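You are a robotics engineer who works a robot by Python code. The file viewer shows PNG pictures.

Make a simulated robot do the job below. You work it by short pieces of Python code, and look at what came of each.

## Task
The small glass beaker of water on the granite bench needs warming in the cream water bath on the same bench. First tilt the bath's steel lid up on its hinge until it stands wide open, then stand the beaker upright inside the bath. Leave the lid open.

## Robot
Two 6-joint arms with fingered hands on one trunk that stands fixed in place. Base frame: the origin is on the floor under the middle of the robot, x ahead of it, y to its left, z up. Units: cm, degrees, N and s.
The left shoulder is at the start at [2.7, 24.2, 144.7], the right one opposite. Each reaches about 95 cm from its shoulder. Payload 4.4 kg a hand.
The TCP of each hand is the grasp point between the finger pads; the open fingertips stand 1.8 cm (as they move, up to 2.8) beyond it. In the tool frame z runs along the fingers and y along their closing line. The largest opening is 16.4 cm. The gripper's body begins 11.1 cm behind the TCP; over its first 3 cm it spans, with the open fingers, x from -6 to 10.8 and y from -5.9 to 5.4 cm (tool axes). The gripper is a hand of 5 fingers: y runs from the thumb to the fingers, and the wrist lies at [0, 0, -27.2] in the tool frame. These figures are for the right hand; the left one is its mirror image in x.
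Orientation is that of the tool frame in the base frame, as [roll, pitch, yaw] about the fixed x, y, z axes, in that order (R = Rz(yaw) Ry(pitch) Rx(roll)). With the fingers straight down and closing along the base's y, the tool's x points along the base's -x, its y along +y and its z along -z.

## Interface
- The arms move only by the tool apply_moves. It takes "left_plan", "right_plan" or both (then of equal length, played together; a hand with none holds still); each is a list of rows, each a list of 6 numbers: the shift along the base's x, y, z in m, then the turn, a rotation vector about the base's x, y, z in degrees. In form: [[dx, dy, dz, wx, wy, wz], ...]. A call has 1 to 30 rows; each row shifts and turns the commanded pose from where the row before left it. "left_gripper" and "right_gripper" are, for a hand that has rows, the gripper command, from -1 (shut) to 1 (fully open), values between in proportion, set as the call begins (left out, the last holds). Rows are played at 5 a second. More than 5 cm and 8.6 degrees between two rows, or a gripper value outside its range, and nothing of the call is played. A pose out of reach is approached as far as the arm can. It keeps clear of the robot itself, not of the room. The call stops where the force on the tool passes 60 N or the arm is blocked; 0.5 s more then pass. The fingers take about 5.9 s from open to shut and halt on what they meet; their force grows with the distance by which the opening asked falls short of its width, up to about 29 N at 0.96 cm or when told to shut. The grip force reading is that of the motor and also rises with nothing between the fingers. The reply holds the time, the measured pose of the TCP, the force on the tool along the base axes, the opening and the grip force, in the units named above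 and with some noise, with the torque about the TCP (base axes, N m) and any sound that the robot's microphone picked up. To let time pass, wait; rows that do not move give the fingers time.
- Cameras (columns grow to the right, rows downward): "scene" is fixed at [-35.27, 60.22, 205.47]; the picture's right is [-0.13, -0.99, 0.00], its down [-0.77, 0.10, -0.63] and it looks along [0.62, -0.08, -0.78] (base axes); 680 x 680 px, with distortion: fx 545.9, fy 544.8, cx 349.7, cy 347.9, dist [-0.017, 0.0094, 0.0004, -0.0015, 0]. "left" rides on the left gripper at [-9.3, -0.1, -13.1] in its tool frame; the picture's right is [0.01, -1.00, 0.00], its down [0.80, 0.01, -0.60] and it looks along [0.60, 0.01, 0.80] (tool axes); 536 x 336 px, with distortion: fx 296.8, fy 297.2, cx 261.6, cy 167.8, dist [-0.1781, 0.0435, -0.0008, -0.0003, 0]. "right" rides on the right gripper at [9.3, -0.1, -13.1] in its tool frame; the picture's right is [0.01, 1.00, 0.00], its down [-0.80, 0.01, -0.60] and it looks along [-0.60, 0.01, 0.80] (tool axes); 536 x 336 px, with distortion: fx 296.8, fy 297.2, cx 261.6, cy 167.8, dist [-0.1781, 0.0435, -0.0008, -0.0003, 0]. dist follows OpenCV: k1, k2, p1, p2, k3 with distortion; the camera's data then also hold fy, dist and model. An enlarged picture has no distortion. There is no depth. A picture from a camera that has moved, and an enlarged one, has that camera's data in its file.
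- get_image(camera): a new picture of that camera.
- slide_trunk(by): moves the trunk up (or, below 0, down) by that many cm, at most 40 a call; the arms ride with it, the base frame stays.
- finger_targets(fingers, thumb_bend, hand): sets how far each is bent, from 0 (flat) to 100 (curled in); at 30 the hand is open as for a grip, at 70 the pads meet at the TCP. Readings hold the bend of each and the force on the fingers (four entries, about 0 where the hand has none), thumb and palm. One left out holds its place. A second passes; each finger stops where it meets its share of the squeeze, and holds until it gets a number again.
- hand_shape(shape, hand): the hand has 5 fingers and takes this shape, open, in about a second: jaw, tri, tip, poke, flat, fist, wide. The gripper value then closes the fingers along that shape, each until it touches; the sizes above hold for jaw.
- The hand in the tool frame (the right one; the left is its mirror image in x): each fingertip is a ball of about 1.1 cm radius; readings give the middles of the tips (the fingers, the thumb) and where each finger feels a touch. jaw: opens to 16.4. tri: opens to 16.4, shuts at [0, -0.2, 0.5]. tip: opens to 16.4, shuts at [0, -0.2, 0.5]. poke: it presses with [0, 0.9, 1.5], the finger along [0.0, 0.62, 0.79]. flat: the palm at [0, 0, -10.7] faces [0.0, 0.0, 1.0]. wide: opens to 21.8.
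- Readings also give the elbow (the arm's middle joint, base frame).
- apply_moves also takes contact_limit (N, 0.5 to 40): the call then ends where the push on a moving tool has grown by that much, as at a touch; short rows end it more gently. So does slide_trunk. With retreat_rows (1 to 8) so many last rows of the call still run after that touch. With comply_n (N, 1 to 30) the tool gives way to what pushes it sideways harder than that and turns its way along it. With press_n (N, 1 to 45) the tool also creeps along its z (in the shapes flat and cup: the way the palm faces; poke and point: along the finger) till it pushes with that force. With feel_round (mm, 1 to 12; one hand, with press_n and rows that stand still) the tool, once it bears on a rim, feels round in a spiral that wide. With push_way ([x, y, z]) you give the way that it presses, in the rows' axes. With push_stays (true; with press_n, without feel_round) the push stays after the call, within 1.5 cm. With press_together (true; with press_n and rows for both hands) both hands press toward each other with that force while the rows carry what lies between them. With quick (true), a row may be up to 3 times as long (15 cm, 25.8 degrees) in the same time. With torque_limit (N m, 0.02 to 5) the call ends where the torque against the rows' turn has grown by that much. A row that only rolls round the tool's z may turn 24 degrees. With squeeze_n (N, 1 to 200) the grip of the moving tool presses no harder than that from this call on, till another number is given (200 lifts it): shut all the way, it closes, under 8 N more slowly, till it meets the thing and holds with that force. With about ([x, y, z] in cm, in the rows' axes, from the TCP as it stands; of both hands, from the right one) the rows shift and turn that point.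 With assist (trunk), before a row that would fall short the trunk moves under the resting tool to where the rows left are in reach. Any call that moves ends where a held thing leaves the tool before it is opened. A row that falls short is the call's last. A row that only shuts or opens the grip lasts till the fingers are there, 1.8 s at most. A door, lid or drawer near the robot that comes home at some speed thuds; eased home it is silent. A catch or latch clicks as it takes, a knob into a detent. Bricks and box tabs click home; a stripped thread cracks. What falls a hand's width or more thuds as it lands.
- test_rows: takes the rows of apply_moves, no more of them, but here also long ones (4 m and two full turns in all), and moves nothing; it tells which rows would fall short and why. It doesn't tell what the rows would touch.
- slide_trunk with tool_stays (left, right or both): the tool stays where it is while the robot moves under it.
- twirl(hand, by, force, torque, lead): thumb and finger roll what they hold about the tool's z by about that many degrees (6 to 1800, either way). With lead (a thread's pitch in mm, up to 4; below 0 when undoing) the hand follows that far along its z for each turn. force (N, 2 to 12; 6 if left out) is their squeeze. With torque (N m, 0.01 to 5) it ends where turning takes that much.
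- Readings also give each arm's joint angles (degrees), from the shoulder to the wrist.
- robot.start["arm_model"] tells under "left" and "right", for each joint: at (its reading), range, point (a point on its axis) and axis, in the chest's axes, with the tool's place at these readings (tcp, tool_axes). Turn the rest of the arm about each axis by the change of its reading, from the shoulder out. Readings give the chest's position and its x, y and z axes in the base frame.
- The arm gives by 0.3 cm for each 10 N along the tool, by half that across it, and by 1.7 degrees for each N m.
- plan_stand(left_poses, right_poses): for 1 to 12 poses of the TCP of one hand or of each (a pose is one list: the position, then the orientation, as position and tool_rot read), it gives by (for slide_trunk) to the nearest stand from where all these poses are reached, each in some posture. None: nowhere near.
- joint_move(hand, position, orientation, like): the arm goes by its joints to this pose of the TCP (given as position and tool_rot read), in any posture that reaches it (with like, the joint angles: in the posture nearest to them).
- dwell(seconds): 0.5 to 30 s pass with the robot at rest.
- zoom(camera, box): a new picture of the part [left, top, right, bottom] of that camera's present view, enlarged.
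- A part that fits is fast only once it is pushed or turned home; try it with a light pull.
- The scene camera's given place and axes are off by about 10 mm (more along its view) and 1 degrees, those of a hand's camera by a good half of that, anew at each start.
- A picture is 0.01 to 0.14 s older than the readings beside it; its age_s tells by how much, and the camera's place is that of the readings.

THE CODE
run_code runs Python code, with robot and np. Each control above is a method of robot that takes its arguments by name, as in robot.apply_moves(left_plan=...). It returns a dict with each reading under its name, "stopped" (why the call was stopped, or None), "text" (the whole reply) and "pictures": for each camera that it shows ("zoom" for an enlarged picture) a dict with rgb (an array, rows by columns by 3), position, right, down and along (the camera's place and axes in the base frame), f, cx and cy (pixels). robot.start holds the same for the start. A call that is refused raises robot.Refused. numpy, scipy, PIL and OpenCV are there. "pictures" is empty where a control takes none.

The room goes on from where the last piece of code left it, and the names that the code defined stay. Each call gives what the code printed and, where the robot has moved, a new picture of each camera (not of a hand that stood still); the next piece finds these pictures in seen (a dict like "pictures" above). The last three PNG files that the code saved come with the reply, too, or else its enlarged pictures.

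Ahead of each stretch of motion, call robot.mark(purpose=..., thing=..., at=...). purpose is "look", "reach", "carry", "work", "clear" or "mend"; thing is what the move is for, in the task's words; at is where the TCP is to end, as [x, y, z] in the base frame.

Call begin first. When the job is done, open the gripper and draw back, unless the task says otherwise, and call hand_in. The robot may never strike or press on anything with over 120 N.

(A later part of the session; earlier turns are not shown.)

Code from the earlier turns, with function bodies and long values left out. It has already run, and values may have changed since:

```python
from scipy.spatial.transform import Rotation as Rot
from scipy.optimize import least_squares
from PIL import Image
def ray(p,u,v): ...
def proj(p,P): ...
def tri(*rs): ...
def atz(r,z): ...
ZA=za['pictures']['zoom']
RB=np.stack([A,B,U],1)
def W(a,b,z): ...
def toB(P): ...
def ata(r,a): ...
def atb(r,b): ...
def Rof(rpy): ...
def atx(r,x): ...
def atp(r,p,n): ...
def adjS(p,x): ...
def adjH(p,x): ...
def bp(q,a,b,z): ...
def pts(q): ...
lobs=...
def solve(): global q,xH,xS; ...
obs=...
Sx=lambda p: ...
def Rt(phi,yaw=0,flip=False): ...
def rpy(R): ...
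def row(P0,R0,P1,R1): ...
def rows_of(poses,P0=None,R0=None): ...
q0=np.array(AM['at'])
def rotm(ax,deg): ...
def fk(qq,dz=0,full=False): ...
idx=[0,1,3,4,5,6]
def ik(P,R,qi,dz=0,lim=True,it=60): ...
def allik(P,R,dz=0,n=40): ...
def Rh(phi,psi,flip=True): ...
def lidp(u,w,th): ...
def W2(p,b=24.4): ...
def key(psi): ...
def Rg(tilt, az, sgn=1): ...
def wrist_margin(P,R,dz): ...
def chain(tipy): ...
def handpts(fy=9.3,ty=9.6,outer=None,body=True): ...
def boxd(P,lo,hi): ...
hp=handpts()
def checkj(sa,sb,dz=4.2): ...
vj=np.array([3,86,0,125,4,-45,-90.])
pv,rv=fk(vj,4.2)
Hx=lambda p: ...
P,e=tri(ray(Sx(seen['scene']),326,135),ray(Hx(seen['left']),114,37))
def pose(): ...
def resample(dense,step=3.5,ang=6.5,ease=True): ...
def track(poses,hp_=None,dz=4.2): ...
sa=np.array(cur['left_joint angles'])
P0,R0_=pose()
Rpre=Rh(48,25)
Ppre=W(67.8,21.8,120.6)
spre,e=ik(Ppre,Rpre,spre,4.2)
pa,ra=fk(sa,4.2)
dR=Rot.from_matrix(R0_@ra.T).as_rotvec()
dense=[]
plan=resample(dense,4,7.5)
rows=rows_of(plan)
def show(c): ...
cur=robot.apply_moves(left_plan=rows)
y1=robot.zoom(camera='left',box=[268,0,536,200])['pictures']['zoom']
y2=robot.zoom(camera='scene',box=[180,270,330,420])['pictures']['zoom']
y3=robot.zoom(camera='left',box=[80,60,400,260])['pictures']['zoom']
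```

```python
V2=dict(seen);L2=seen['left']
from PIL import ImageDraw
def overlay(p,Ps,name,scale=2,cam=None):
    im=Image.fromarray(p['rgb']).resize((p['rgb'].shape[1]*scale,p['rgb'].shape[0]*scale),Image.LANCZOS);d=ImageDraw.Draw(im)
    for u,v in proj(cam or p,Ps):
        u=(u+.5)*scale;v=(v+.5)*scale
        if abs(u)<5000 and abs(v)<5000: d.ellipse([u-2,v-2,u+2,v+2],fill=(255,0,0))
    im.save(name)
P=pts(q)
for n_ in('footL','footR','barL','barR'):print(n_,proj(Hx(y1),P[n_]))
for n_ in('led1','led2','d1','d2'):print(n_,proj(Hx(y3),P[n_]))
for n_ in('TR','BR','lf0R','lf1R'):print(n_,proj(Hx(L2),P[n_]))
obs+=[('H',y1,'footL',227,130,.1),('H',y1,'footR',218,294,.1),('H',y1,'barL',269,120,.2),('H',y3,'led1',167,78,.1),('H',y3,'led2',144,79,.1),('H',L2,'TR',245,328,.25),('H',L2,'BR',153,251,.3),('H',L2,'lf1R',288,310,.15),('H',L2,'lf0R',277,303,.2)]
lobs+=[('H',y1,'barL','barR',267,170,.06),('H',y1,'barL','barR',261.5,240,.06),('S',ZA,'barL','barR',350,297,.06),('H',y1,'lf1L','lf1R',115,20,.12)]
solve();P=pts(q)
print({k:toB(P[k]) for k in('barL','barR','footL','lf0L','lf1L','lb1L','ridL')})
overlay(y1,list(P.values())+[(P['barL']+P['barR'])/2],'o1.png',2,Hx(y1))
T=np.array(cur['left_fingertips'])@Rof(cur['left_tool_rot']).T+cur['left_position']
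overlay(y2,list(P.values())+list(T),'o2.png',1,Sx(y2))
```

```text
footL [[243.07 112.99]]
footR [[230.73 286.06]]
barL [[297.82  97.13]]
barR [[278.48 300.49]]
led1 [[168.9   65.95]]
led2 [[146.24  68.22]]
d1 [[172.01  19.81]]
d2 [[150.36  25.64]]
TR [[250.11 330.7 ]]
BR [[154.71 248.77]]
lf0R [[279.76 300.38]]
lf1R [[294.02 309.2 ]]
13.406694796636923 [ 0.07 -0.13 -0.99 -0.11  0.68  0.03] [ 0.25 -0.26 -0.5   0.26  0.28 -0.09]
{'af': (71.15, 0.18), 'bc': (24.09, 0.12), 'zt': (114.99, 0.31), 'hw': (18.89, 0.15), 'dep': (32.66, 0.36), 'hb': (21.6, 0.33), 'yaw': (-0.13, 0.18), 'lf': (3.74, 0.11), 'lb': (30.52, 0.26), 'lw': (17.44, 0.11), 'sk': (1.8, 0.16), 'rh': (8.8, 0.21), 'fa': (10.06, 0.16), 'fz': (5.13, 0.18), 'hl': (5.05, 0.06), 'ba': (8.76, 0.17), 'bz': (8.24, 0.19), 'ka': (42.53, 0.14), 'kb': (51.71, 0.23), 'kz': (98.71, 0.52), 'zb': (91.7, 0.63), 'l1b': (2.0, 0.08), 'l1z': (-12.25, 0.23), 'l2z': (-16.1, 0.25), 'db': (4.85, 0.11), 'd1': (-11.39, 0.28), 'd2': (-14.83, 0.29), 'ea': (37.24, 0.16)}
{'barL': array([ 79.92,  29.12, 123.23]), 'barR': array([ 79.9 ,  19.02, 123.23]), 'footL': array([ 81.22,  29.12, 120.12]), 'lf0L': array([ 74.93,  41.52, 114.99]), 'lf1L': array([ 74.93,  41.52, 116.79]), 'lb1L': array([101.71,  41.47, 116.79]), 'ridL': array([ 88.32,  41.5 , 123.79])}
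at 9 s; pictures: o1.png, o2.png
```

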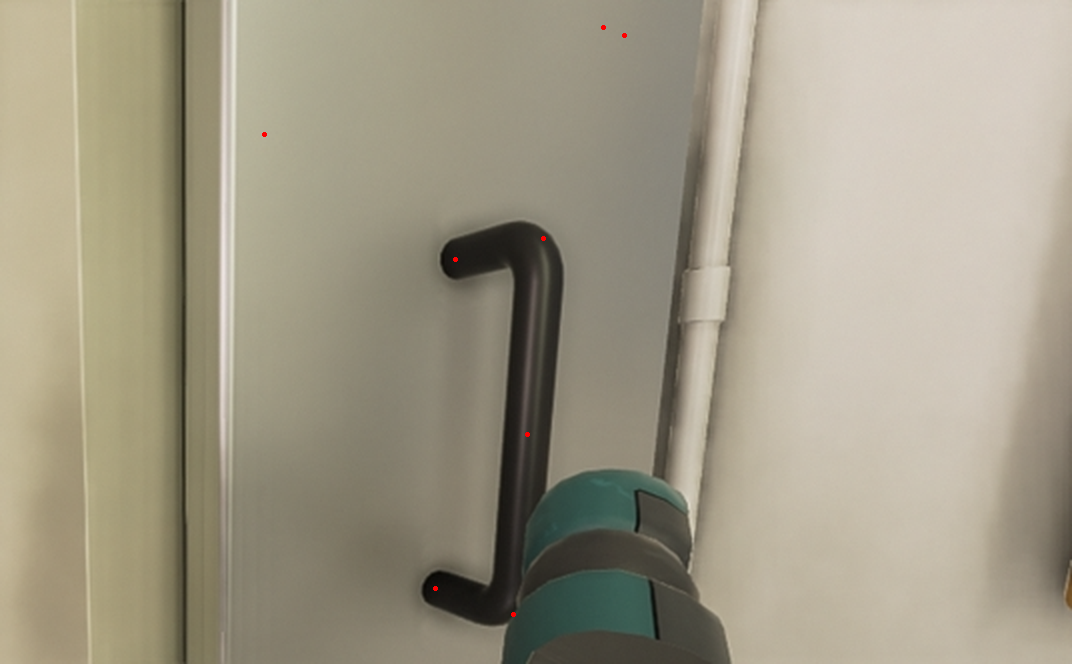

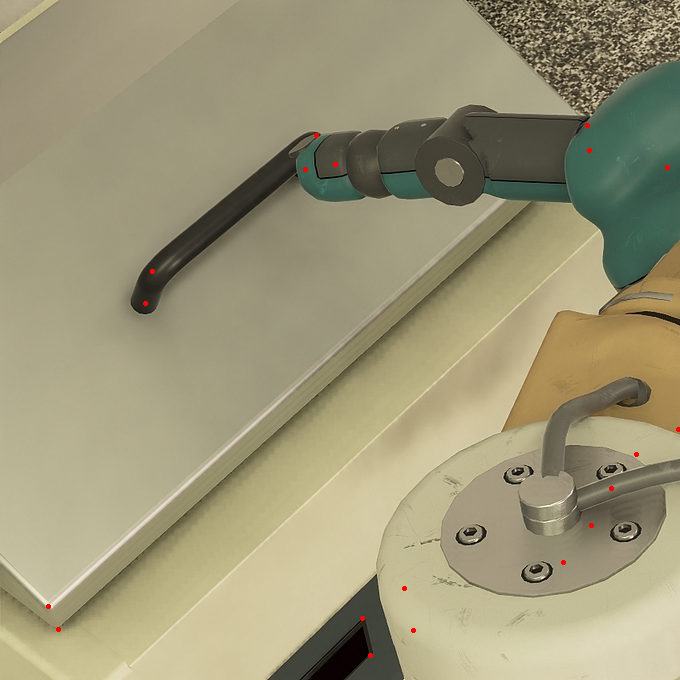

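```python
H=np.array([101.9,115.5]);bc=24.1
LID=np.array([[74.93,115.0],[74.93,116.8],[88.3,123.8],[101.7,116.8],[101.7,115.0]]);BAR=np.array([79.91,123.23])
def lidpt(p,th):
    d=np.array(p)-H;c,s=np.cos(np.radians(th)),np.sin(np.radians(th))
    return H+np.stack([d[...,0]*c+d[...,1]*s,-d[...,0]*s+d[...,1]*c],-1)
def handop(op,body=True):
    h=handpts(op/2+1.1,op/2+1.45,body=body);h[72:90,3]=1.4;h[77:79,3]=1.7;return h
def segd(P,a,b):
    t=np.clip((P-a)@(b-a)/((b-a)@(b-a)),0,1);return np.linalg.norm(P-a-np.outer(t,b-a),axis=1)
def gaps(Pb,rad,th):
    L=lidpt(LID,th);P=Pb[:,[0,2]]
    d=np.minimum(segd(P,L[0],L[1]),segd(P,L[1],L[2]))-rad
    db=np.linalg.norm(P-lidpt(BAR,th),axis=1)-.55-rad
    return dict(bar=db[72:90].min(),thumb=d[72:90].min(),fing=d[:72].min(),palm=d[90:].min())
def thumbtip(op):
    c=chain(op/2+1.45)[-1];return np.array([0,-c[0],c[1]-.35])
def tip_on_bar(th,dr=.3):
    d=BAR-H;rb=np.linalg.norm(d);a0=np.arctan2(d[1],-d[0]);r=rb+dr
    da=np.arccos((r*r+rb*rb-1.95**2)/(2*r*rb));a=a0-da+np.radians(th)
    return H+r*np.array([-np.cos(a),np.sin(a)])
def hookpose(th,phi,psi,op,dr=.3,off=(0,0)):
    R=Rh(phi,psi);return W2(tip_on_bar(th,dr)+off,bc)-R@thumbtip(op),R
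def draw(states,name,ncol=4):
    sc=7;w,h=400,380;im=Image.new('RGB',(w*ncol,h*((len(states)-1)//ncol+1)),'white');d=ImageDraw.Draw(im)
    for i,(p,r,op,th) in enumerate(states):
        f=lambda a,z:((a-58)*sc+w*(i%ncol),(155-z)*sc+h*(i//ncol))
        d.rectangle([*f(71.15,115),*f(103.8,102)],outline='olive')
        hh=handop(op);Pb=(hh[:,:3]@r.T+p)@RB
        for k,(P,rad) in enumerate(zip(Pb[:-3],hh[:-3,3])): d.ellipse([*f(P[0]-rad,P[2]+rad),*f(P[0]+rad,P[2]-rad)],outline='teal' if k<72 else 'blue' if k<90 else 'gray')
        d.line([f(*x) for x in lidpt(LID,th)],fill='red',width=2);b=lidpt(BAR,th);d.ellipse([*f(b[0]-.55,b[1]+.55),*f(b[0]+.55,b[1]-.55)],fill='black');d.text(f(60,153),'th %.0f op %.1f'%(th,op),fill='black')
    im.save(name)
def report(states):
    s=np.array(cur['left_joint angles'])
    for p,r,op,th in states:
        s,e=ik(p,r,s,4.2);hh=handop(op);Pb=(hh[:,:3]@r.T+p)@RB
        print('th',round(th),toB(p),np.round(s[idx]),round(e,1),{k:round(float(v),1) for k,v in gaps(Pb,hh[:,3],th).items()},'body',round((boxd(Pb,[71.15,5.2,90],[104,43,115])-hh[:,3]).min(),1))
def edgepose(th,phi,psi,ey,ez):
    R=Rh(phi,psi);p=W2(lidpt(LID[0],th),bc)-R@[0,ey,ez];return p,R
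st=[(*hookpose(th,phi,psi,op),op,th) for th,phi,psi,op in[(0,49,24,16.4),(8,48,24,16.4),(16,46,24,16.4),(24,42,24,12),(33,37,24,7.5),(42,31,23,3)]]
st+=[(*edgepose(th,phi,psi,ey,ez),3,th) for th,phi,psi,ey,ez in[(48,31,23,-2.6,-6),(56,30,22,-2.9,-4),(66,30,19,-2.6,-3),(76,30,15,-2,-2.7),(90,31,10,-1,-2.7),(104,32,5,0,-2.7)]]
report(st);draw(st,'sim.png')
```

```text
th 0 [ 71.65  24.01 115.29] [ -16.   73.  118.   23.  -94. -103.] 0.0 {'bar': -0.0, 'thumb': 0.8, 'fing': 10.0, 'palm': 8.8} body 3.9
th 8 [ 72.81  24.01 118.29] [-16.  80. 118.  29. -93. -99.] 0.0 {'bar': -0.0, 'thumb': 0.8, 'fing': 9.2, 'palm': 7.9} body 2.5
th 16 [ 74.51  24.01 120.98] [-16.  86. 118.  32. -91. -97.] 0.0 {'bar': -0.0, 'thumb': 0.8, 'fing': 8.4, 'palm': 6.8} body 0.6
th 24 [ 77.86  23.73 125.27] [-13.  91. 115.  34. -88. -96.] 0.0 {'bar': -0.0, 'thumb': 0.8, 'fing': 5.7, 'palm': 6.5} body 1.9
th 33 [ 82.01  23.62 129.45] [  -8.   90.  110.   31.  -87. -100.] 0.0 {'bar': -0.0, 'thumb': 0.8, 'fing': 2.8, 'palm': 5.6} body 7.6
th 42 [ 86.6   23.7  133.18] [  -3.   88.  104.   26.  -84. -104.] 0.0 {'bar': -0.0, 'thumb': 0.8, 'fing': 0.7, 'palm': 3.8} body 13.1
th 48 [ 86.88  26.44 130.13] [-10.  90. 102.  25. -77. -99.] 0.0 {'bar': 3.6, 'thumb': -1.4, 'fing': 5.6, 'palm': 2.7} body 10.1
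th 56 [ 88.17  25.6  133.21] [  -8.   93.  101.   28.  -76. -101.] 0.0 {'bar': 4.2, 'thumb': -1.4, 'fing': 5.3, 'palm': 4.5} body 13.1
th 66 [ 91.63  25.08 136.27] [  -1.   92.   94.   31.  -72. -109.] 0.0 {'bar': 4.1, 'thumb': -1.3, 'fing': 4.7, 'palm': 5.9} body 16.3
th 76 [ 96.15  24.8  138.51] [   9.   87.   84.   32.  -67. -122.] 0.0 {'bar': 4.0, 'thumb': -1.0, 'fing': 3.3, 'palm': 6.8} body 18.7
th 90 [103.16  24.57 140.24] [  29.   77.   62.   31.  -61. -146.] 0.0 {'bar': 4.3, 'thumb': 0.6, 'fing': 1.1, 'palm': 7.6} body 20.7
th 104 [110.22  24.34 140.36] [  66.   68.   13.   27.  -41. -172.] 2.6 {'bar': 5.7, 'thumb': 1.7, 'fing': -0.7, 'palm': 8.4} body 21.3
at 9 s; pictures: sim.png
```

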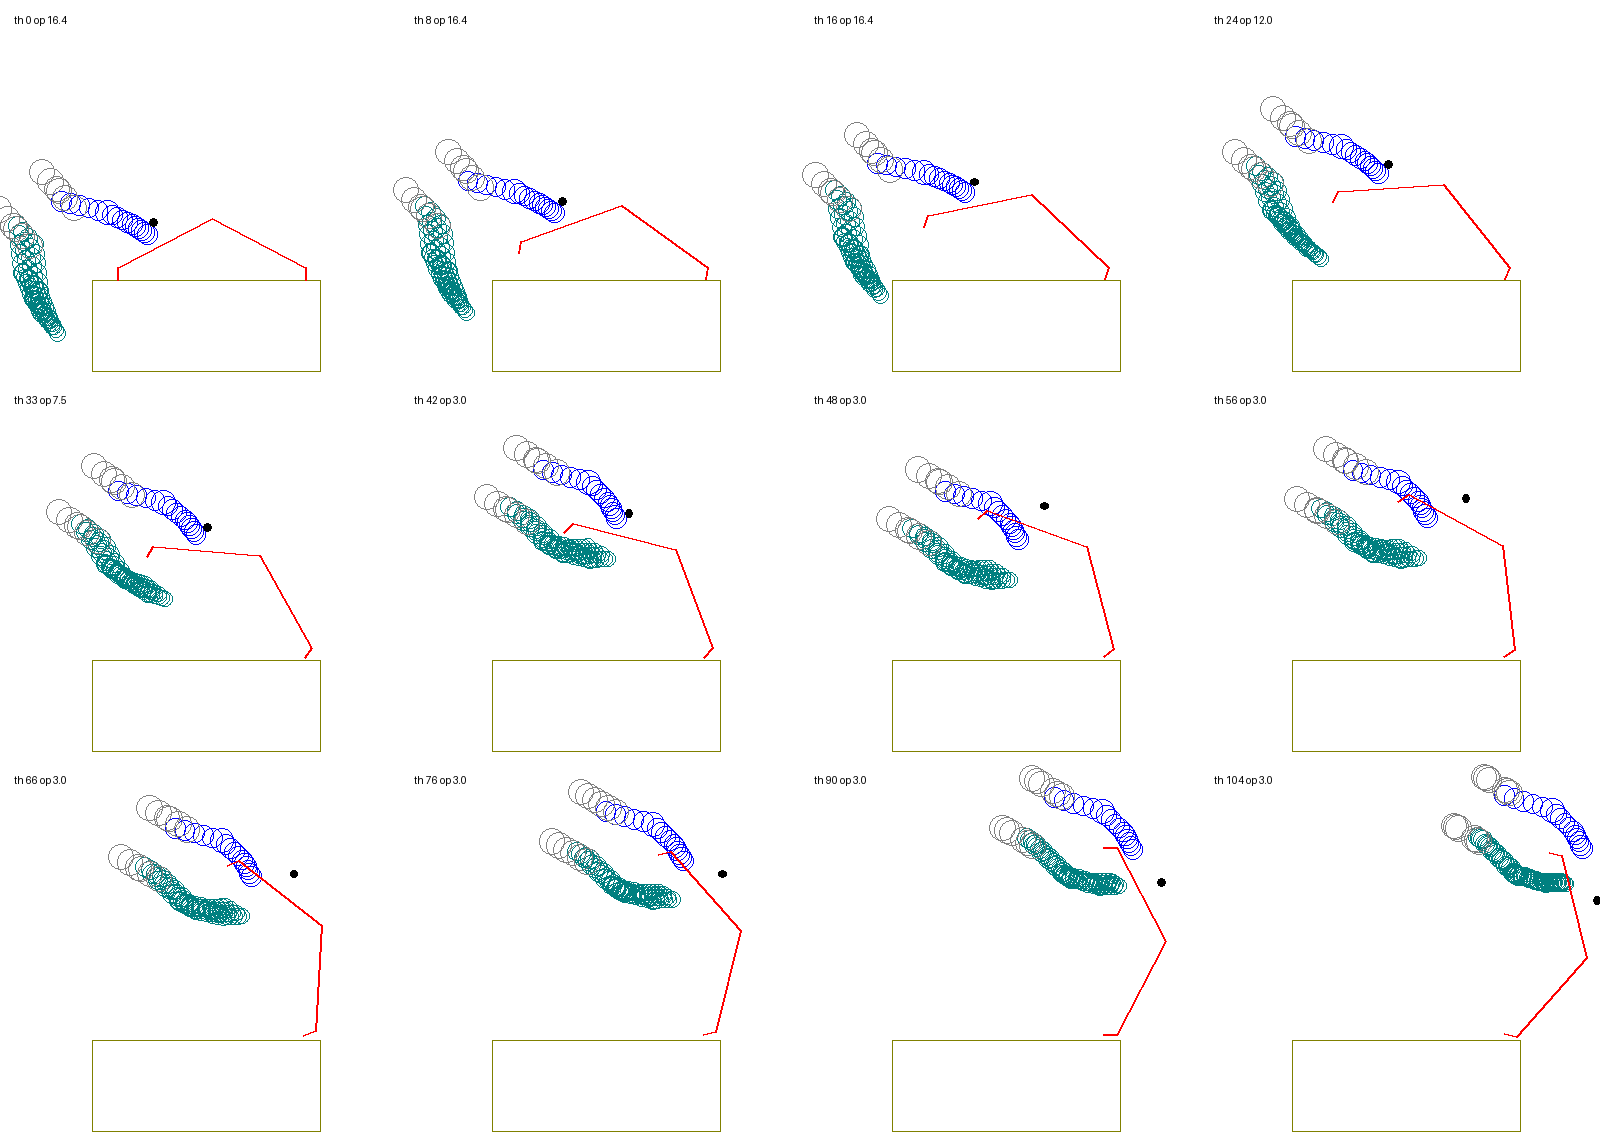

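```python
from scipy.interpolate import PchipInterpolator
print(tip_on_bar(0))
P0,R0_=pose();t0=toB(P0+R0_@thumbtip(16.4))
def tippose(tb,phi,psi,op):
    R=Rh(phi,psi);return W(*tb)-R@thumbtip(op),R
tb=lambda th:[tip_on_bar(th)[0],bc,tip_on_bar(th)[1]]
seq=[([75.3,22.4,126.4],48.3,25,0),([75.7,23,124.8],49,25,0),([76.3,23.6,123.1],49.7,25,0),([77.2,24,121.9],50.3,25,0),([78.2,bc,121.4],51,25,0),(tb(0),51,25,0)]
for th in(1.5,3.5,6,9,12,15,17.5,19.2,20): seq.append((tb(th),51+th*.14,25,th))
st=[(*tippose(t,phi,psi,16.4),16.4,th) for t,phi,psi,th in seq]
report(st);rows=rows_of([s[:2] for s in st]);print(robot.test_rows(left_plan=rows)['text'])
```

```text
[ 79.06 121.48]
th 0 [ 67.96  22.31 120.13] [ -16.   82.  128.   31. -101.  -94.] 0.0 {'bar': 3.6, 'thumb': 6.9, 'fing': 11.5, 'palm': 14.8} body 7.4
th 0 [ 68.29  22.91 118.62] [ -17.   79.  126.   29. -100.  -96.] 0.0 {'bar': 2.5, 'thumb': 5.3, 'fing': 11.7, 'palm': 13.4} body 7.2
th 0 [ 68.81  23.51 117.01] [-17.  76. 124.  27. -99. -99.] 0.0 {'bar': 1.7, 'thumb': 3.5, 'fing': 11.9, 'palm': 11.7} body 6.7
th 0 [ 69.65  23.91 115.89] [ -16.   74.  121.   25.  -98. -101.] 0.0 {'bar': 1.1, 'thumb': 2.1, 'fing': 11.7, 'palm': 10.3} body 5.5
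th 0 [ 70.58  24.01 115.48] [ -15.   73.  119.   25.  -97. -103.] 0.0 {'bar': 0.6, 'thumb': 1.2, 'fing': 10.9, 'palm': 9.3} body 5.0
th 0 [ 71.44  24.01 115.56] [ -14.   73.  118.   25.  -96. -105.] 0.0 {'bar': -0.0, 'thumb': 0.8, 'fing': 10.1, 'palm': 8.9} body 4.3
th 2 [ 71.58  24.01 116.18] [ -14.   75.  118.   27.  -96. -104.] 0.0 {'bar': -0.0, 'thumb': 0.8, 'fing': 10.0, 'palm': 8.7} body 4.2
th 4 [ 71.79  24.01 117.  ] [ -14.   77.  118.   30.  -96. -103.] 0.0 {'bar': -0.0, 'thumb': 0.8, 'fing': 9.9, 'palm': 8.6} body 4.0
th 6 [ 72.1   24.01 118.02] [ -14.   80.  118.   32.  -95. -102.] 0.0 {'bar': -0.0, 'thumb': 0.8, 'fing': 9.7, 'palm': 8.3} body 3.7
th 9 [ 72.52  24.01 119.22] [ -14.   83.  117.   36.  -94. -101.] 0.0 {'bar': -0.0, 'thumb': 0.8, 'fing': 9.4, 'palm': 8.1} body 3.4
th 12 [ 73.01  24.01 120.4 ] [ -14.   86.  116.   39.  -93. -101.] 0.0 {'bar': -0.0, 'thumb': 0.8, 'fing': 9.2, 'palm': 7.8} body 2.9
th 15 [ 73.55  24.01 121.55] [ -13.   89.  116.   42.  -92. -101.] 0.0 {'bar': -0.0, 'thumb': 0.8, 'fing': 9.0, 'palm': 7.5} body 2.5
th 18 [ 74.04  24.01 122.48] [ -13.   91.  115.   45.  -91. -101.] 0.0 {'bar': -0.0, 'thumb': 0.8, 'fing': 8.8, 'palm': 7.3} body 2.0
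th 19 [ 74.4   24.01 123.1 ] [ -13.   93.  114.   46.  -90. -101.] 0.0 {'bar': -0.0, 'thumb': 0.8, 'fing': 8.7, 'palm': 7.1} body 1.8
th 20 [ 74.58  24.01 123.39] [ -12.   93.  114.   47.  -90. -102.] 0.0 {'bar': -0.0, 'thumb': 0.8, 'fing': 8.6, 'palm': 7.0} body 1.7
every row is in reach
left fingertips at the last pose, as now bent (base frame): [[26.9, 66.8, 118.9], [29.2, 65.4, 117.9], [31.5, 64.1, 116.9], [33.9, 62.8, 116.0], [41.2, 75.4, 128.9]]
at 9 s; pictures: scene
```

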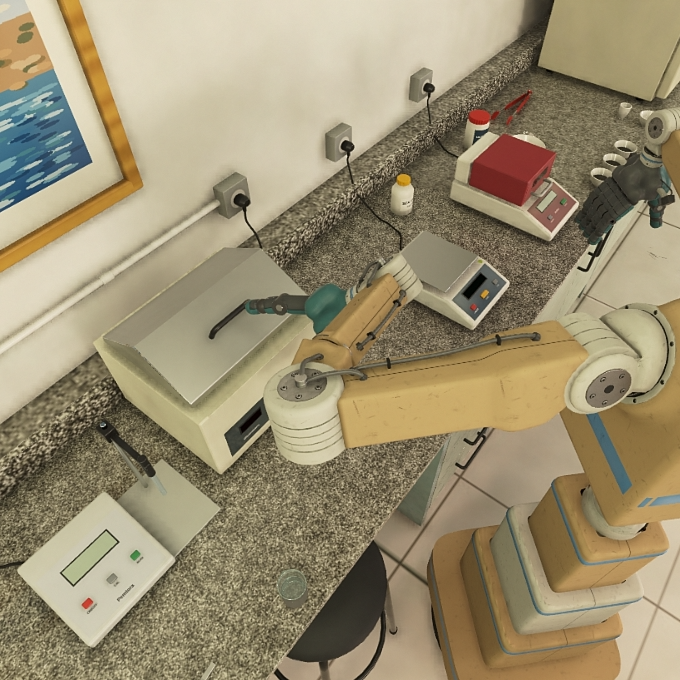

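```python
robot.mark(purpose='reach',thing="the bath's steel lid",at=[float(v) for v in st[5][0]])
cur=robot.apply_moves(left_plan=rows[:6],contact_limit=8);show(cur)
y1=robot.zoom(camera='left',box=[330,80,536,230])['pictures']['zoom']
y2=robot.zoom(camera='scene',box=[190,280,290,380])['pictures']['zoom']
```

```text
t 12.7 stopped None posB [ 71.21  24.2  115.59] rot [-138.2, 19.0, -28.6] F(B) [-0.35  0.64 -1.2 ] T [-0.03, 0.01, 0.0]
 open 16.41 bend [30.0, 30.0] ff [0.0, 0.0, 0.0, 0.1, 1.2, 0.1] grip 0.1 q [-16.8, 76.3, 0.0, 119.7, 27.3, -95.3, -100.9] chest z 148.75
 tips tool [[-4.29, 9.32, 0.63], [-1.38, 9.39, 0.55], [1.38, 9.22, 0.64], [4.25, 9.25, 0.57], [-0.03, -9.6, 0.45]]
 tips B [[63.2, 28.3, 110.7], [63.9, 25.7, 109.7], [64.8, 23.2, 108.9], [65.5, 20.6, 108.0], [78.9, 24.4, 121.3]]
{'left_touch': [None, None, None, None, [-0.26, -10.75, -0.68]], "left joints allow a turn about the tool's z of": [70.0, -270.0]}
at 13 s; pictures: scene, left, 031_zoom.png, 032_zoom.png
```

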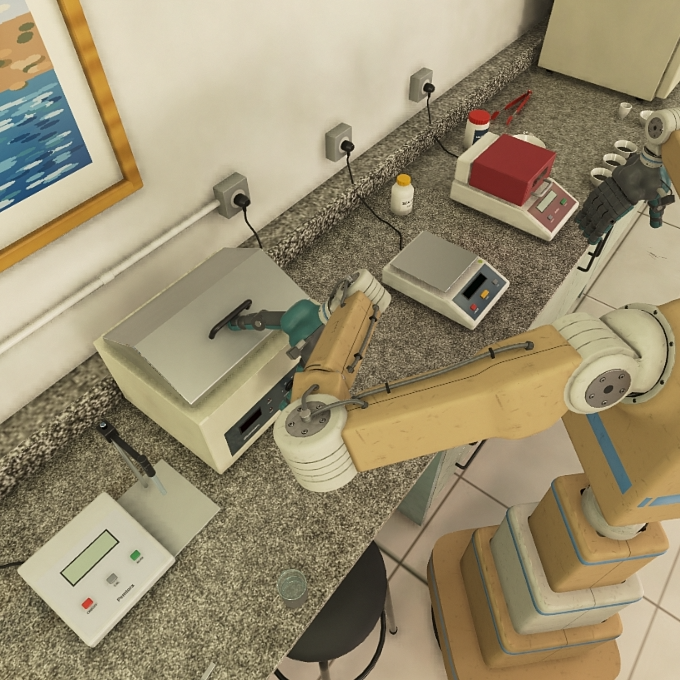

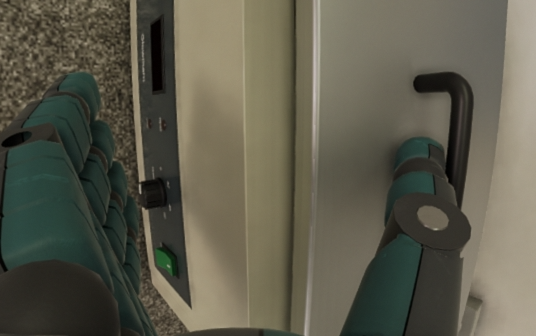

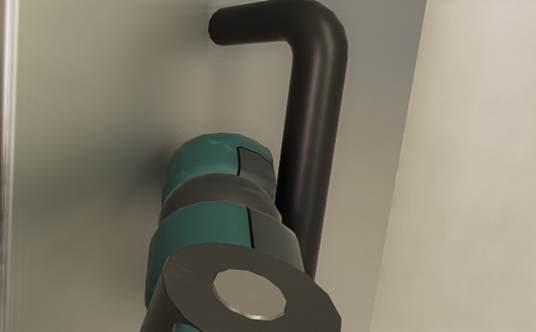

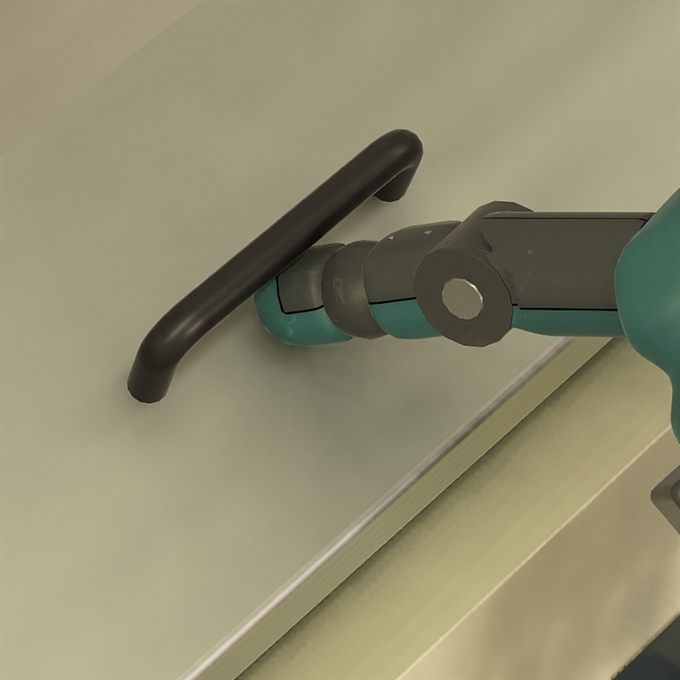

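```python
def touchB(c):
    return [None if t is None else toB(Rof(c['left_tool_rot'])@t+c['left_position']).round(2).tolist() for t in c.get('left_touch',[])]
print(touchB(cur))
robot.mark(purpose='work',thing="the bath's steel lid",at=[float(v) for v in W(106,24.3,140.5)])
cur=robot.apply_moves(left_plan=rows[6:9]);show(cur);print(touchB(cur))
if cur['stopped'] is None and cur['left_fingertips'][4][1]<-8.9 and np.linalg.norm(cur['left_contact_force'])<15:
    cur=robot.apply_moves(left_plan=rows[9:]);show(cur);print(touchB(cur))
y1=robot.zoom(camera='left',box=[300,60,536,230])['pictures']['zoom']
y2=robot.zoom(camera='scene',box=[85,215,325,455])['pictures']['zoom']
```

```text
[None, None, None, None, [79.1, 24.18, 122.93]]
t 13.8 stopped None posB [ 71.75  24.08 117.7 ] rot [-140.1, 19.7, -29.4] F(B) [-3.39  0.14 -8.1 ] T [-0.22, 0.26, 0.04]
 open 16.34 bend [30.0, 30.0] ff [0.0, 0.1, 0.1, 0.0, 8.6, 0.0] grip 0.1 q [-16.9, 83.8, 0.0, 119.5, 35.7, -93.3, -98.5] chest z 148.55
 tips tool [[-4.29, 9.32, 0.63], [-1.38, 9.39, 0.55], [1.38, 9.22, 0.64], [4.25, 9.25, 0.57], [-0.06, -9.07, 0.55]]
 tips B [[63.6, 28.3, 113.1], [64.2, 25.6, 112.1], [65.1, 23.1, 111.2], [65.8, 20.5, 110.3], [79.3, 24.3, 122.8]]
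{'left_touch': [None, None, None, None, [-0.19, -10.26, -0.35]], "left joints allow a turn about the tool's z of": [70.0, -270.0]}
[None, None, None, None, [79.69, 24.08, 124.21]]
t 15.5 stopped None posB [ 74.38  24.09 123.06] rot [-142.1, 20.1, -29.6] F(B) [-4.38  1.56 -7.2 ] T [-0.36, 0.1, 0.25]
 open 16.38 bend [30.0, 26.0] ff [0.1, 0.1, 0.0, 0.0, 8.4, 0.0] grip 0.1 q [-16.2, 98.7, 0.0, 115.1, 51.1, -86.5, -97.3] chest z 148.71
 tips tool [[-4.29, 9.32, 0.63], [-1.38, 9.39, 0.55], [1.38, 9.22, 0.64], [4.25, 9.25, 0.57], [0.01, -9.57, 0.45]]
 tips B [[66.0, 28.2, 118.7], [66.7, 25.5, 117.7], [67.5, 23.1, 116.8], [68.2, 20.4, 115.8], [82.4, 24.3, 128.2]]
{'left_touch': [None, None, None, None, [-0.18, -10.81, -0.38]], "left joints allow a turn about the tool's z of": [70.0, -270.0]}
[None, None, None, None, [82.97, 24.16, 129.64]]
at 15 s; pictures: scene, left, 036_zoom.png, 037_zoom.png
```

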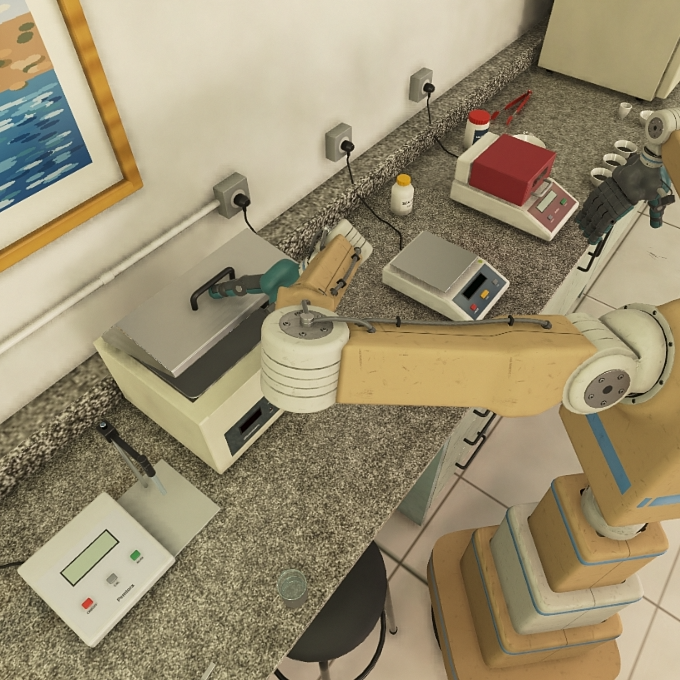

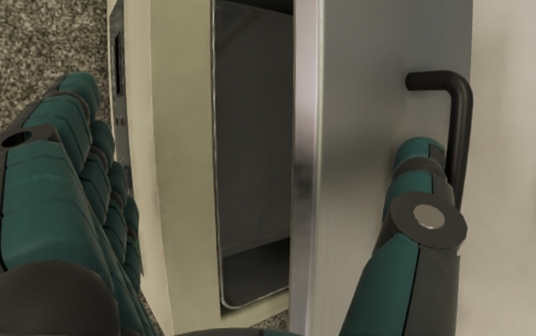

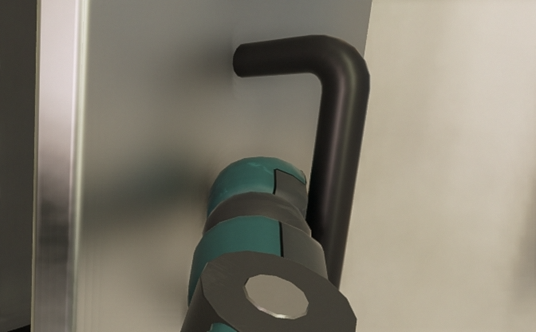

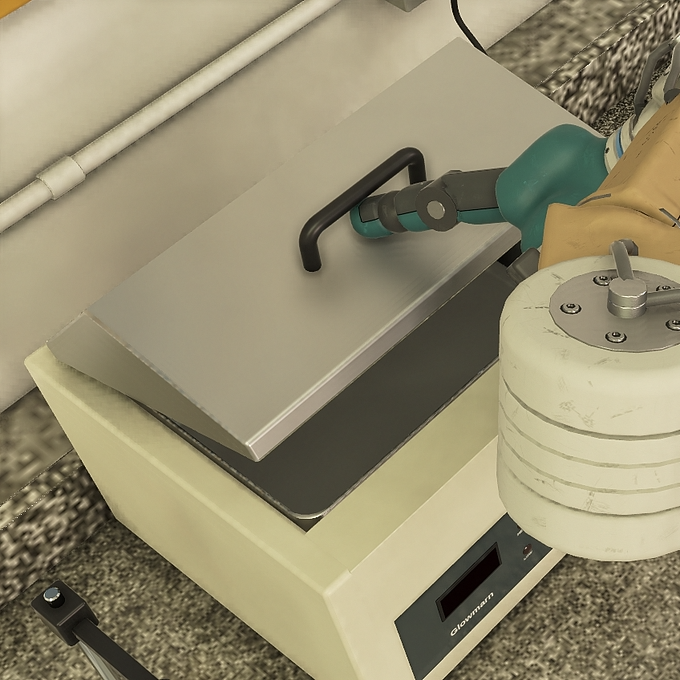

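```python
def side(p,u,v,b=41.5): return toB(atb(ray(Sx(p),u,v),b))[[0,2]]
def fitlid(src,dst):
    src=np.array(src);dst=np.array(dst)
    def res(x):
        d=src-x[:2];c,s=np.cos(np.radians(x[2])),np.sin(np.radians(x[2]))
        return (x[:2]+np.stack([d[:,0]*c+d[:,1]*s,-d[:,0]*s+d[:,1]*c],-1)-dst).ravel()
    s=least_squares(res,[*H,30]);return s.x,s.fun
print(fitlid([LID[1],LID[2],LID[3],[81.22,120.12]],[side(y2,248,445),side(y2,86,313),side(y2,46,342),side(y2,312,264,29.12)]))
print(toB(atz(ray(Sx(y2),307,533),115)))
def seq2(n=25):
    out=[]
    for i in range(1,n+1):
        t=i/n;op=max(3.0,16.4-2.78*.2*i);th=20+24*np.interp(t,[0,.1,.9,1],[0,.12,.94,1])
        phi=np.interp(t,[0,.15,1],[53.8,53,33]);psi=25
        out.append((*hookpose(th,phi,psi,op),op,th))
    return out
st2=seq2();report(st2);draw(st2[2::3],'sim.png')
rows=rows_of([s[:2] for s in st2],*st[-1][:2]);print(robot.test_rows(left_plan=rows)['text'])
```

```text
(array([101.84, 115.29,  19.06]), array([ 0.06,  0.06, -0.06,  0.26,  0.07, -0.13, -0.08, -0.19]))
[ 75.79  40.59 115.  ]
th 21 [ 75.03  23.96 123.99] [ -12.   94.  113.   47.  -90. -102.] 0.0 {'bar': -0.0, 'thumb': 0.8, 'fing': 8.3, 'palm': 7.0} body 1.3
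th 22 [ 75.5   23.92 124.59] [ -11.   94.  112.   48.  -90. -103.] 0.0 {'bar': -0.0, 'thumb': 0.8, 'fing': 7.9, 'palm': 7.0} body 1.4
th 23 [ 75.96  23.87 125.15] [ -10.   94.  112.   48.  -90. -103.] 0.0 {'bar': -0.0, 'thumb': 0.8, 'fing': 7.6, 'palm': 7.0} body 1.8
th 24 [ 76.42  23.84 125.65] [ -10.   94.  111.   48.  -90. -104.] 0.0 {'bar': -0.0, 'thumb': 0.8, 'fing': 7.2, 'palm': 7.0} body 2.4
th 25 [ 76.92  23.8  126.07] [  -9.   94.  111.   47.  -90. -104.] 0.0 {'bar': -0.0, 'thumb': 0.8, 'fing': 6.8, 'palm': 6.9} body 2.8
th 26 [ 77.44  23.77 126.5 ] [  -8.   93.  110.   46.  -90. -104.] 0.0 {'bar': -0.0, 'thumb': 0.8, 'fing': 6.4, 'palm': 6.8} body 3.3
th 27 [ 77.95  23.74 126.92] [  -8.   93.  110.   45.  -91. -105.] 0.0 {'bar': -0.0, 'thumb': 0.8, 'fing': 6.1, 'palm': 6.7} body 3.8
th 28 [ 78.47  23.71 127.34] [  -7.   93.  110.   44.  -91. -105.] 0.0 {'bar': -0.0, 'thumb': 0.8, 'fing': 5.7, 'palm': 6.7} body 4.3
th 29 [ 78.99  23.69 127.76] [  -7.   92.  109.   43.  -91. -105.] 0.0 {'bar': -0.0, 'thumb': 0.8, 'fing': 5.3, 'palm': 6.6} body 4.8
th 30 [ 79.52  23.67 128.17] [  -6.   92.  109.   42.  -91. -106.] 0.0 {'bar': -0.0, 'thumb': 0.8, 'fing': 4.9, 'palm': 6.5} body 5.4
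th 31 [ 80.05  23.65 128.59] [  -5.   91.  108.   41.  -91. -106.] 0.0 {'bar': -0.0, 'thumb': 0.8, 'fing': 4.5, 'palm': 6.4} body 5.9
th 32 [ 80.58  23.64 129.  ] [  -5.   91.  108.   40.  -91. -106.] 0.0 {'bar': -0.0, 'thumb': 0.8, 'fing': 4.1, 'palm': 6.4} body 6.5
th 33 [ 81.12  23.62 129.4 ] [  -4.   90.  107.   39.  -91. -107.] 0.0 {'bar': -0.0, 'thumb': 0.8, 'fing': 3.7, 'palm': 6.3} body 7.0
th 34 [ 81.66  23.61 129.81] [  -3.   90.  107.   37.  -91. -107.] 0.0 {'bar': -0.0, 'thumb': 0.8, 'fing': 3.3, 'palm': 6.1} body 7.6
th 35 [ 82.2   23.61 130.21] [  -3.   89.  106.   36.  -91. -108.] 0.0 {'bar': -0.0, 'thumb': 0.8, 'fing': 2.9, 'palm': 5.8} body 8.2
th 36 [ 82.74  23.6  130.61] [  -2.   89.  106.   35.  -91. -108.] 0.0 {'bar': -0.0, 'thumb': 0.8, 'fing': 2.6, 'palm': 5.6} body 8.8
th 37 [ 83.29  23.6  131.01] [  -1.   88.  105.   34.  -91. -109.] 0.0 {'bar': -0.0, 'thumb': 0.8, 'fing': 2.3, 'palm': 5.3} body 9.4
th 38 [ 83.84  23.6  131.4 ] [  -1.   87.  104.   33.  -90. -109.] 0.0 {'bar': -0.0, 'thumb': 0.8, 'fing': 2.0, 'palm': 5.1} body 10.0
th 39 [ 84.39  23.61 131.8 ] [   0.   87.  104.   31.  -90. -110.] 0.0 {'bar': -0.0, 'thumb': 0.8, 'fing': 1.8, 'palm': 4.8} body 10.6
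th 40 [ 84.95  23.61 132.19] [   1.   86.  103.   30.  -90. -110.] 0.0 {'bar': -0.0, 'thumb': 0.8, 'fing': 1.6, 'palm': 4.5} body 11.2
th 41 [ 85.51  23.62 132.57] [   1.   86.  102.   29.  -90. -110.] 0.0 {'bar': -0.0, 'thumb': 0.8, 'fing': 1.3, 'palm': 4.3} body 11.8
th 42 [ 86.07  23.63 132.96] [   2.   85.  102.   28.  -89. -111.] 0.0 {'bar': -0.0, 'thumb': 0.8, 'fing': 1.1, 'palm': 4.0} body 12.5
th 43 [ 86.56  23.65 133.3 ] [   3.   85.  101.   27.  -89. -111.] 0.0 {'bar': -0.0, 'thumb': 0.8, 'fing': 0.8, 'palm': 3.8} body 13.1
th 43 [ 86.98  23.67 133.59] [   3.   84.  101.   25.  -89. -111.] 0.0 {'bar': -0.0, 'thumb': 0.8, 'fing': 0.6, 'palm': 3.6} body 13.5
th 44 [ 87.24  23.67 133.69] [   3.   84.  101.   24.  -88. -111.] 0.0 {'bar': -0.0, 'thumb': 0.8, 'fing': 0.7, 'palm': 3.4} body 13.6
every row is in reach
left fingertips at the last pose, as now bent (base frame): [[37.6, 77.0, 126.5], [40.2, 75.9, 125.9], [42.7, 74.8, 125.2], [45.3, 73.6, 124.6], [48.6, 82.4, 141.6]]
at 15 s; pictures: scene, sim.png
```

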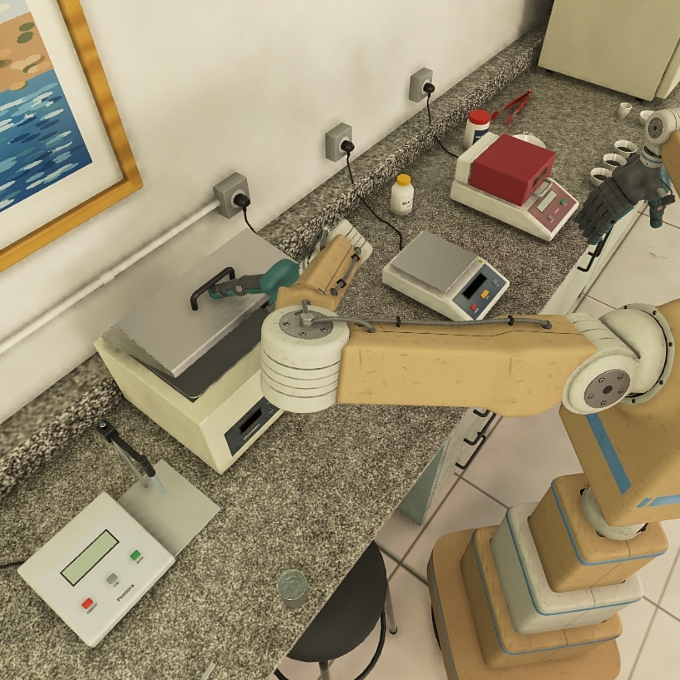

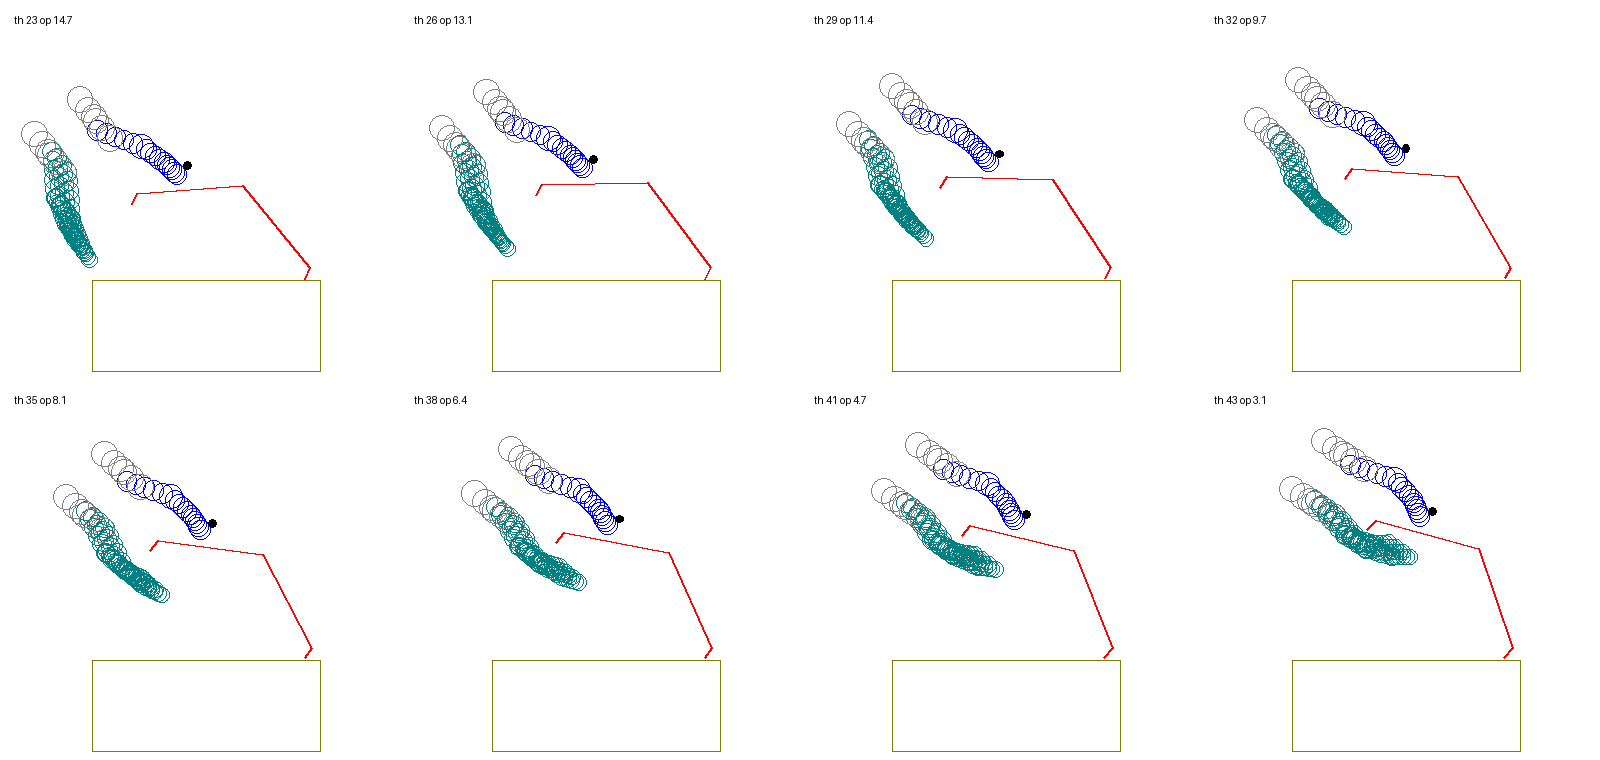

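```python
gv=lambda op:float(op/16.4*2-1)
cur=robot.apply_moves(left_plan=rows[:9],left_gripper=gv(st2[8][2]),squeeze_n=14);show(cur);print(touchB(cur),thumbtip(st2[8][2]));done=9
if cur['stopped'] is None and np.linalg.norm(np.array(cur['left_fingertips'][4])-thumbtip(st2[8][2]))<.8 and np.linalg.norm(cur['left_contact_force'])<14:
    cur=robot.apply_moves(left_plan=rows[9:21],left_gripper=gv(st2[20][2]));show(cur);print(touchB(cur),thumbtip(st2[20][2]));done=21
y2=robot.zoom(camera='scene',box=[85,195,325,435])['pictures']['zoom']
```

```text
t 17.7 stopped None posB [ 79.05  23.65 127.37] rot [-135.6, 18.2, -27.9] F(B) [-5.73  1.2  -6.3 ] T [-0.16, -0.01, 0.12]
 open 11.38 bend [42.0, 42.0] ff [0.0, 0.0, 0.0, 0.0, 7.5, 0.1] grip 0.1 q [-10.9, 97.9, 0.0, 110.9, 47.0, -87.1, -100.5] chest z 148.72
 tips tool [[-4.33, 6.8, 0.76], [-1.43, 6.81, 0.78], [1.46, 6.87, 0.7], [4.33, 6.84, 0.74], [-0.02, -7.38, 0.2]]
 tips B [[73.2, 27.9, 123.7], [74.0, 25.3, 122.8], [74.7, 22.6, 121.9], [75.6, 20.0, 121.0], [84.7, 23.8, 132.1]]
{'left_touch': [None, None, None, None, [0.09, -8.82, 0.41]], "left joints allow a turn about the tool's z of": [70.0, -270.0]}
[None, None, None, None, [85.91, 23.75, 132.93]] [ 0.   -7.15  0.97]
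at 18 s; pictures: scene, left, 042_zoom.png
```

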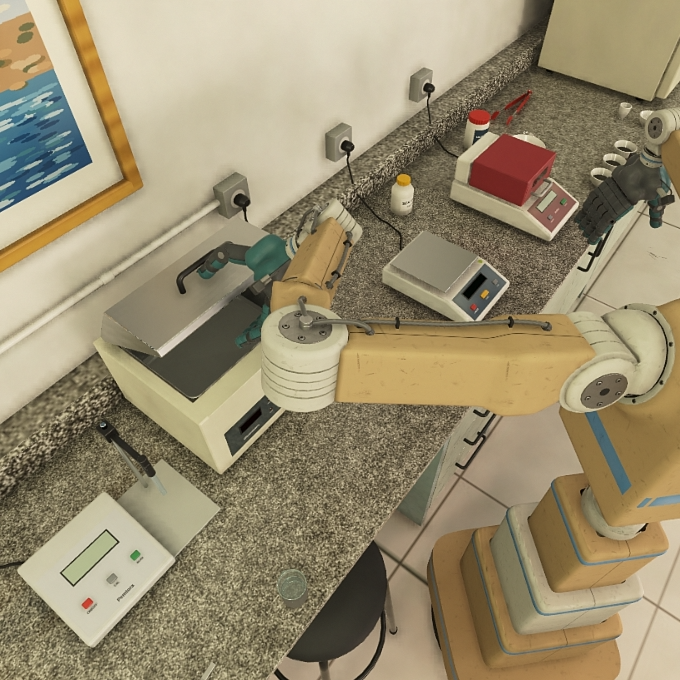

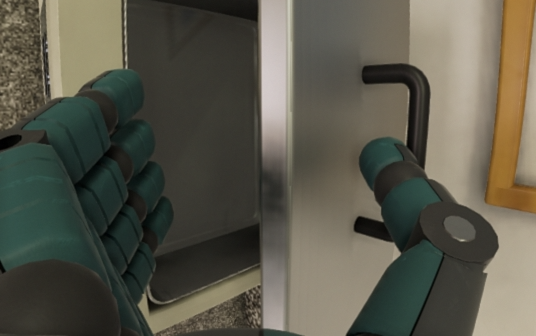

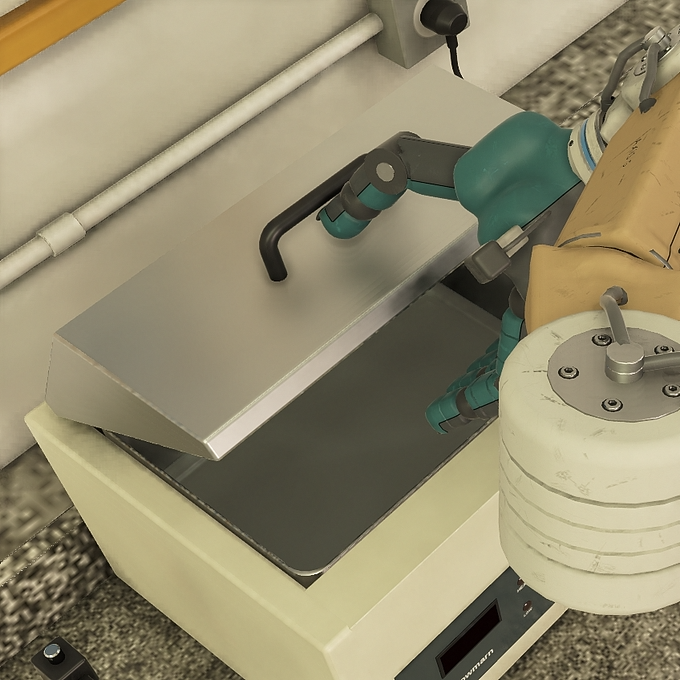

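```python
V3=dict(seen)
print(fitlid([LID[1],LID[2],LID[3],[81.22,120.12]],[side(y2,207,444),side(y2,53,335),side(y2,45,398),side(y2,278,275,29.12)]))
P0,R0_=pose()
hub,e=tri(ray(Sx(y2),384,171),ray(Hx(seen['left']),459,229));print('hub',R0_.T@(hub-P0),e)
def chain2(ty,tz,base,L,k=.6):
    d=np.array([ty,tz])-base;D=np.linalg.norm(d);L=np.array(L)
    bs=np.linspace(0,1.7,80);ends=np.array([[np.sum(L*np.sin([0,-b,-(1+k)*b])),np.sum(L*np.cos([0,-b,-(1+k)*b]))] for b in bs])
    b=np.interp(-D,-np.linalg.norm(ends,axis=1),bs);an=np.array([0,-b,-(1+k)*b])
    an=an+np.arctan2(*d)-np.arctan2(np.sum(L*np.sin(an)),np.sum(L*np.cos(an)))
    return np.vstack([base,base+np.cumsum(np.stack([L*np.sin(an),L*np.cos(an)],1),0)])
FB=np.array([3.5,-12.2]);TB=np.array([3.9,-12.1]);FL=[7.2,4.3,2.8];TL=[7.4,4.0,2.5]
def thumbtip(op): return np.array([0,-(op/2+1.45),.3])
def handop(op,body=True,outer=None):
    out=[]
    for x,sg in[(-4.3,1),(-1.4,1),(1.4,1),(4.3,1),(0,-1)]:
        o=outer if (outer is not None and abs(x)>4) else op
        c=chain2(o/2+1.1,.7,FB,FL) if sg>0 else chain2(op/2+1.45,.3,TB,TL)
        for i,rad in enumerate((1.35,1.2,1.1) if sg>0 else (1.55,1.45,1.4)):
            for t in np.linspace(0,1,6): p=c[i]+(c[i+1]-c[i])*t;out.append([x,sg*p[0],p[1],rad])
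    return np.vstack([out,hp[90:]])
for op in(16.4,11.4,5,0):print(op,chain2(op/2+1.45,.3,TB,TL).round(1).tolist(),chain2(op/2+1.1,.7,FB,FL).round(1).tolist())
hh=handop(11.5)[:90,:3]@R0_.T+P0
overlay(seen['left'],hh,'o1.png',2,Hx(seen['left']));overlay(y2,hh,'o2.png',1,Sx(y2))
```

```text
(array([101.87, 115.27,  29.32]), array([ 0.14,  0.12, -0.19,  0.17,  0.19, -0.18, -0.14, -0.11]))
hub [-1.59 -8.08 -6.08] [np.float64(0.07220234234543711), np.float64(0.07220234234544279)]
16.4 [[3.9, -12.1], [8.1, -6.0], [9.3, -2.2], [9.7, 0.3]] [[3.5, -12.2], [7.3, -6.1], [8.7, -2.0], [9.3, 0.7]]
11.4 [[3.9, -12.1], [8.1, -6.0], [8.1, -2.0], [7.2, 0.3]] [[3.5, -12.2], [7.6, -6.3], [7.7, -2.0], [6.8, 0.7]]
5 [[3.9, -12.1], [6.9, -5.3], [5.7, -1.5], [4.0, 0.3]] [[3.5, -12.2], [6.5, -5.6], [5.3, -1.5], [3.6, 0.7]]
0 [[3.9, -12.1], [5.2, -4.8], [3.4, -1.3], [1.4, 0.3]] [[3.5, -12.2], [4.9, -5.1], [3.1, -1.2], [1.1, 0.7]]
at 18 s; pictures: o1.png, o2.png
```

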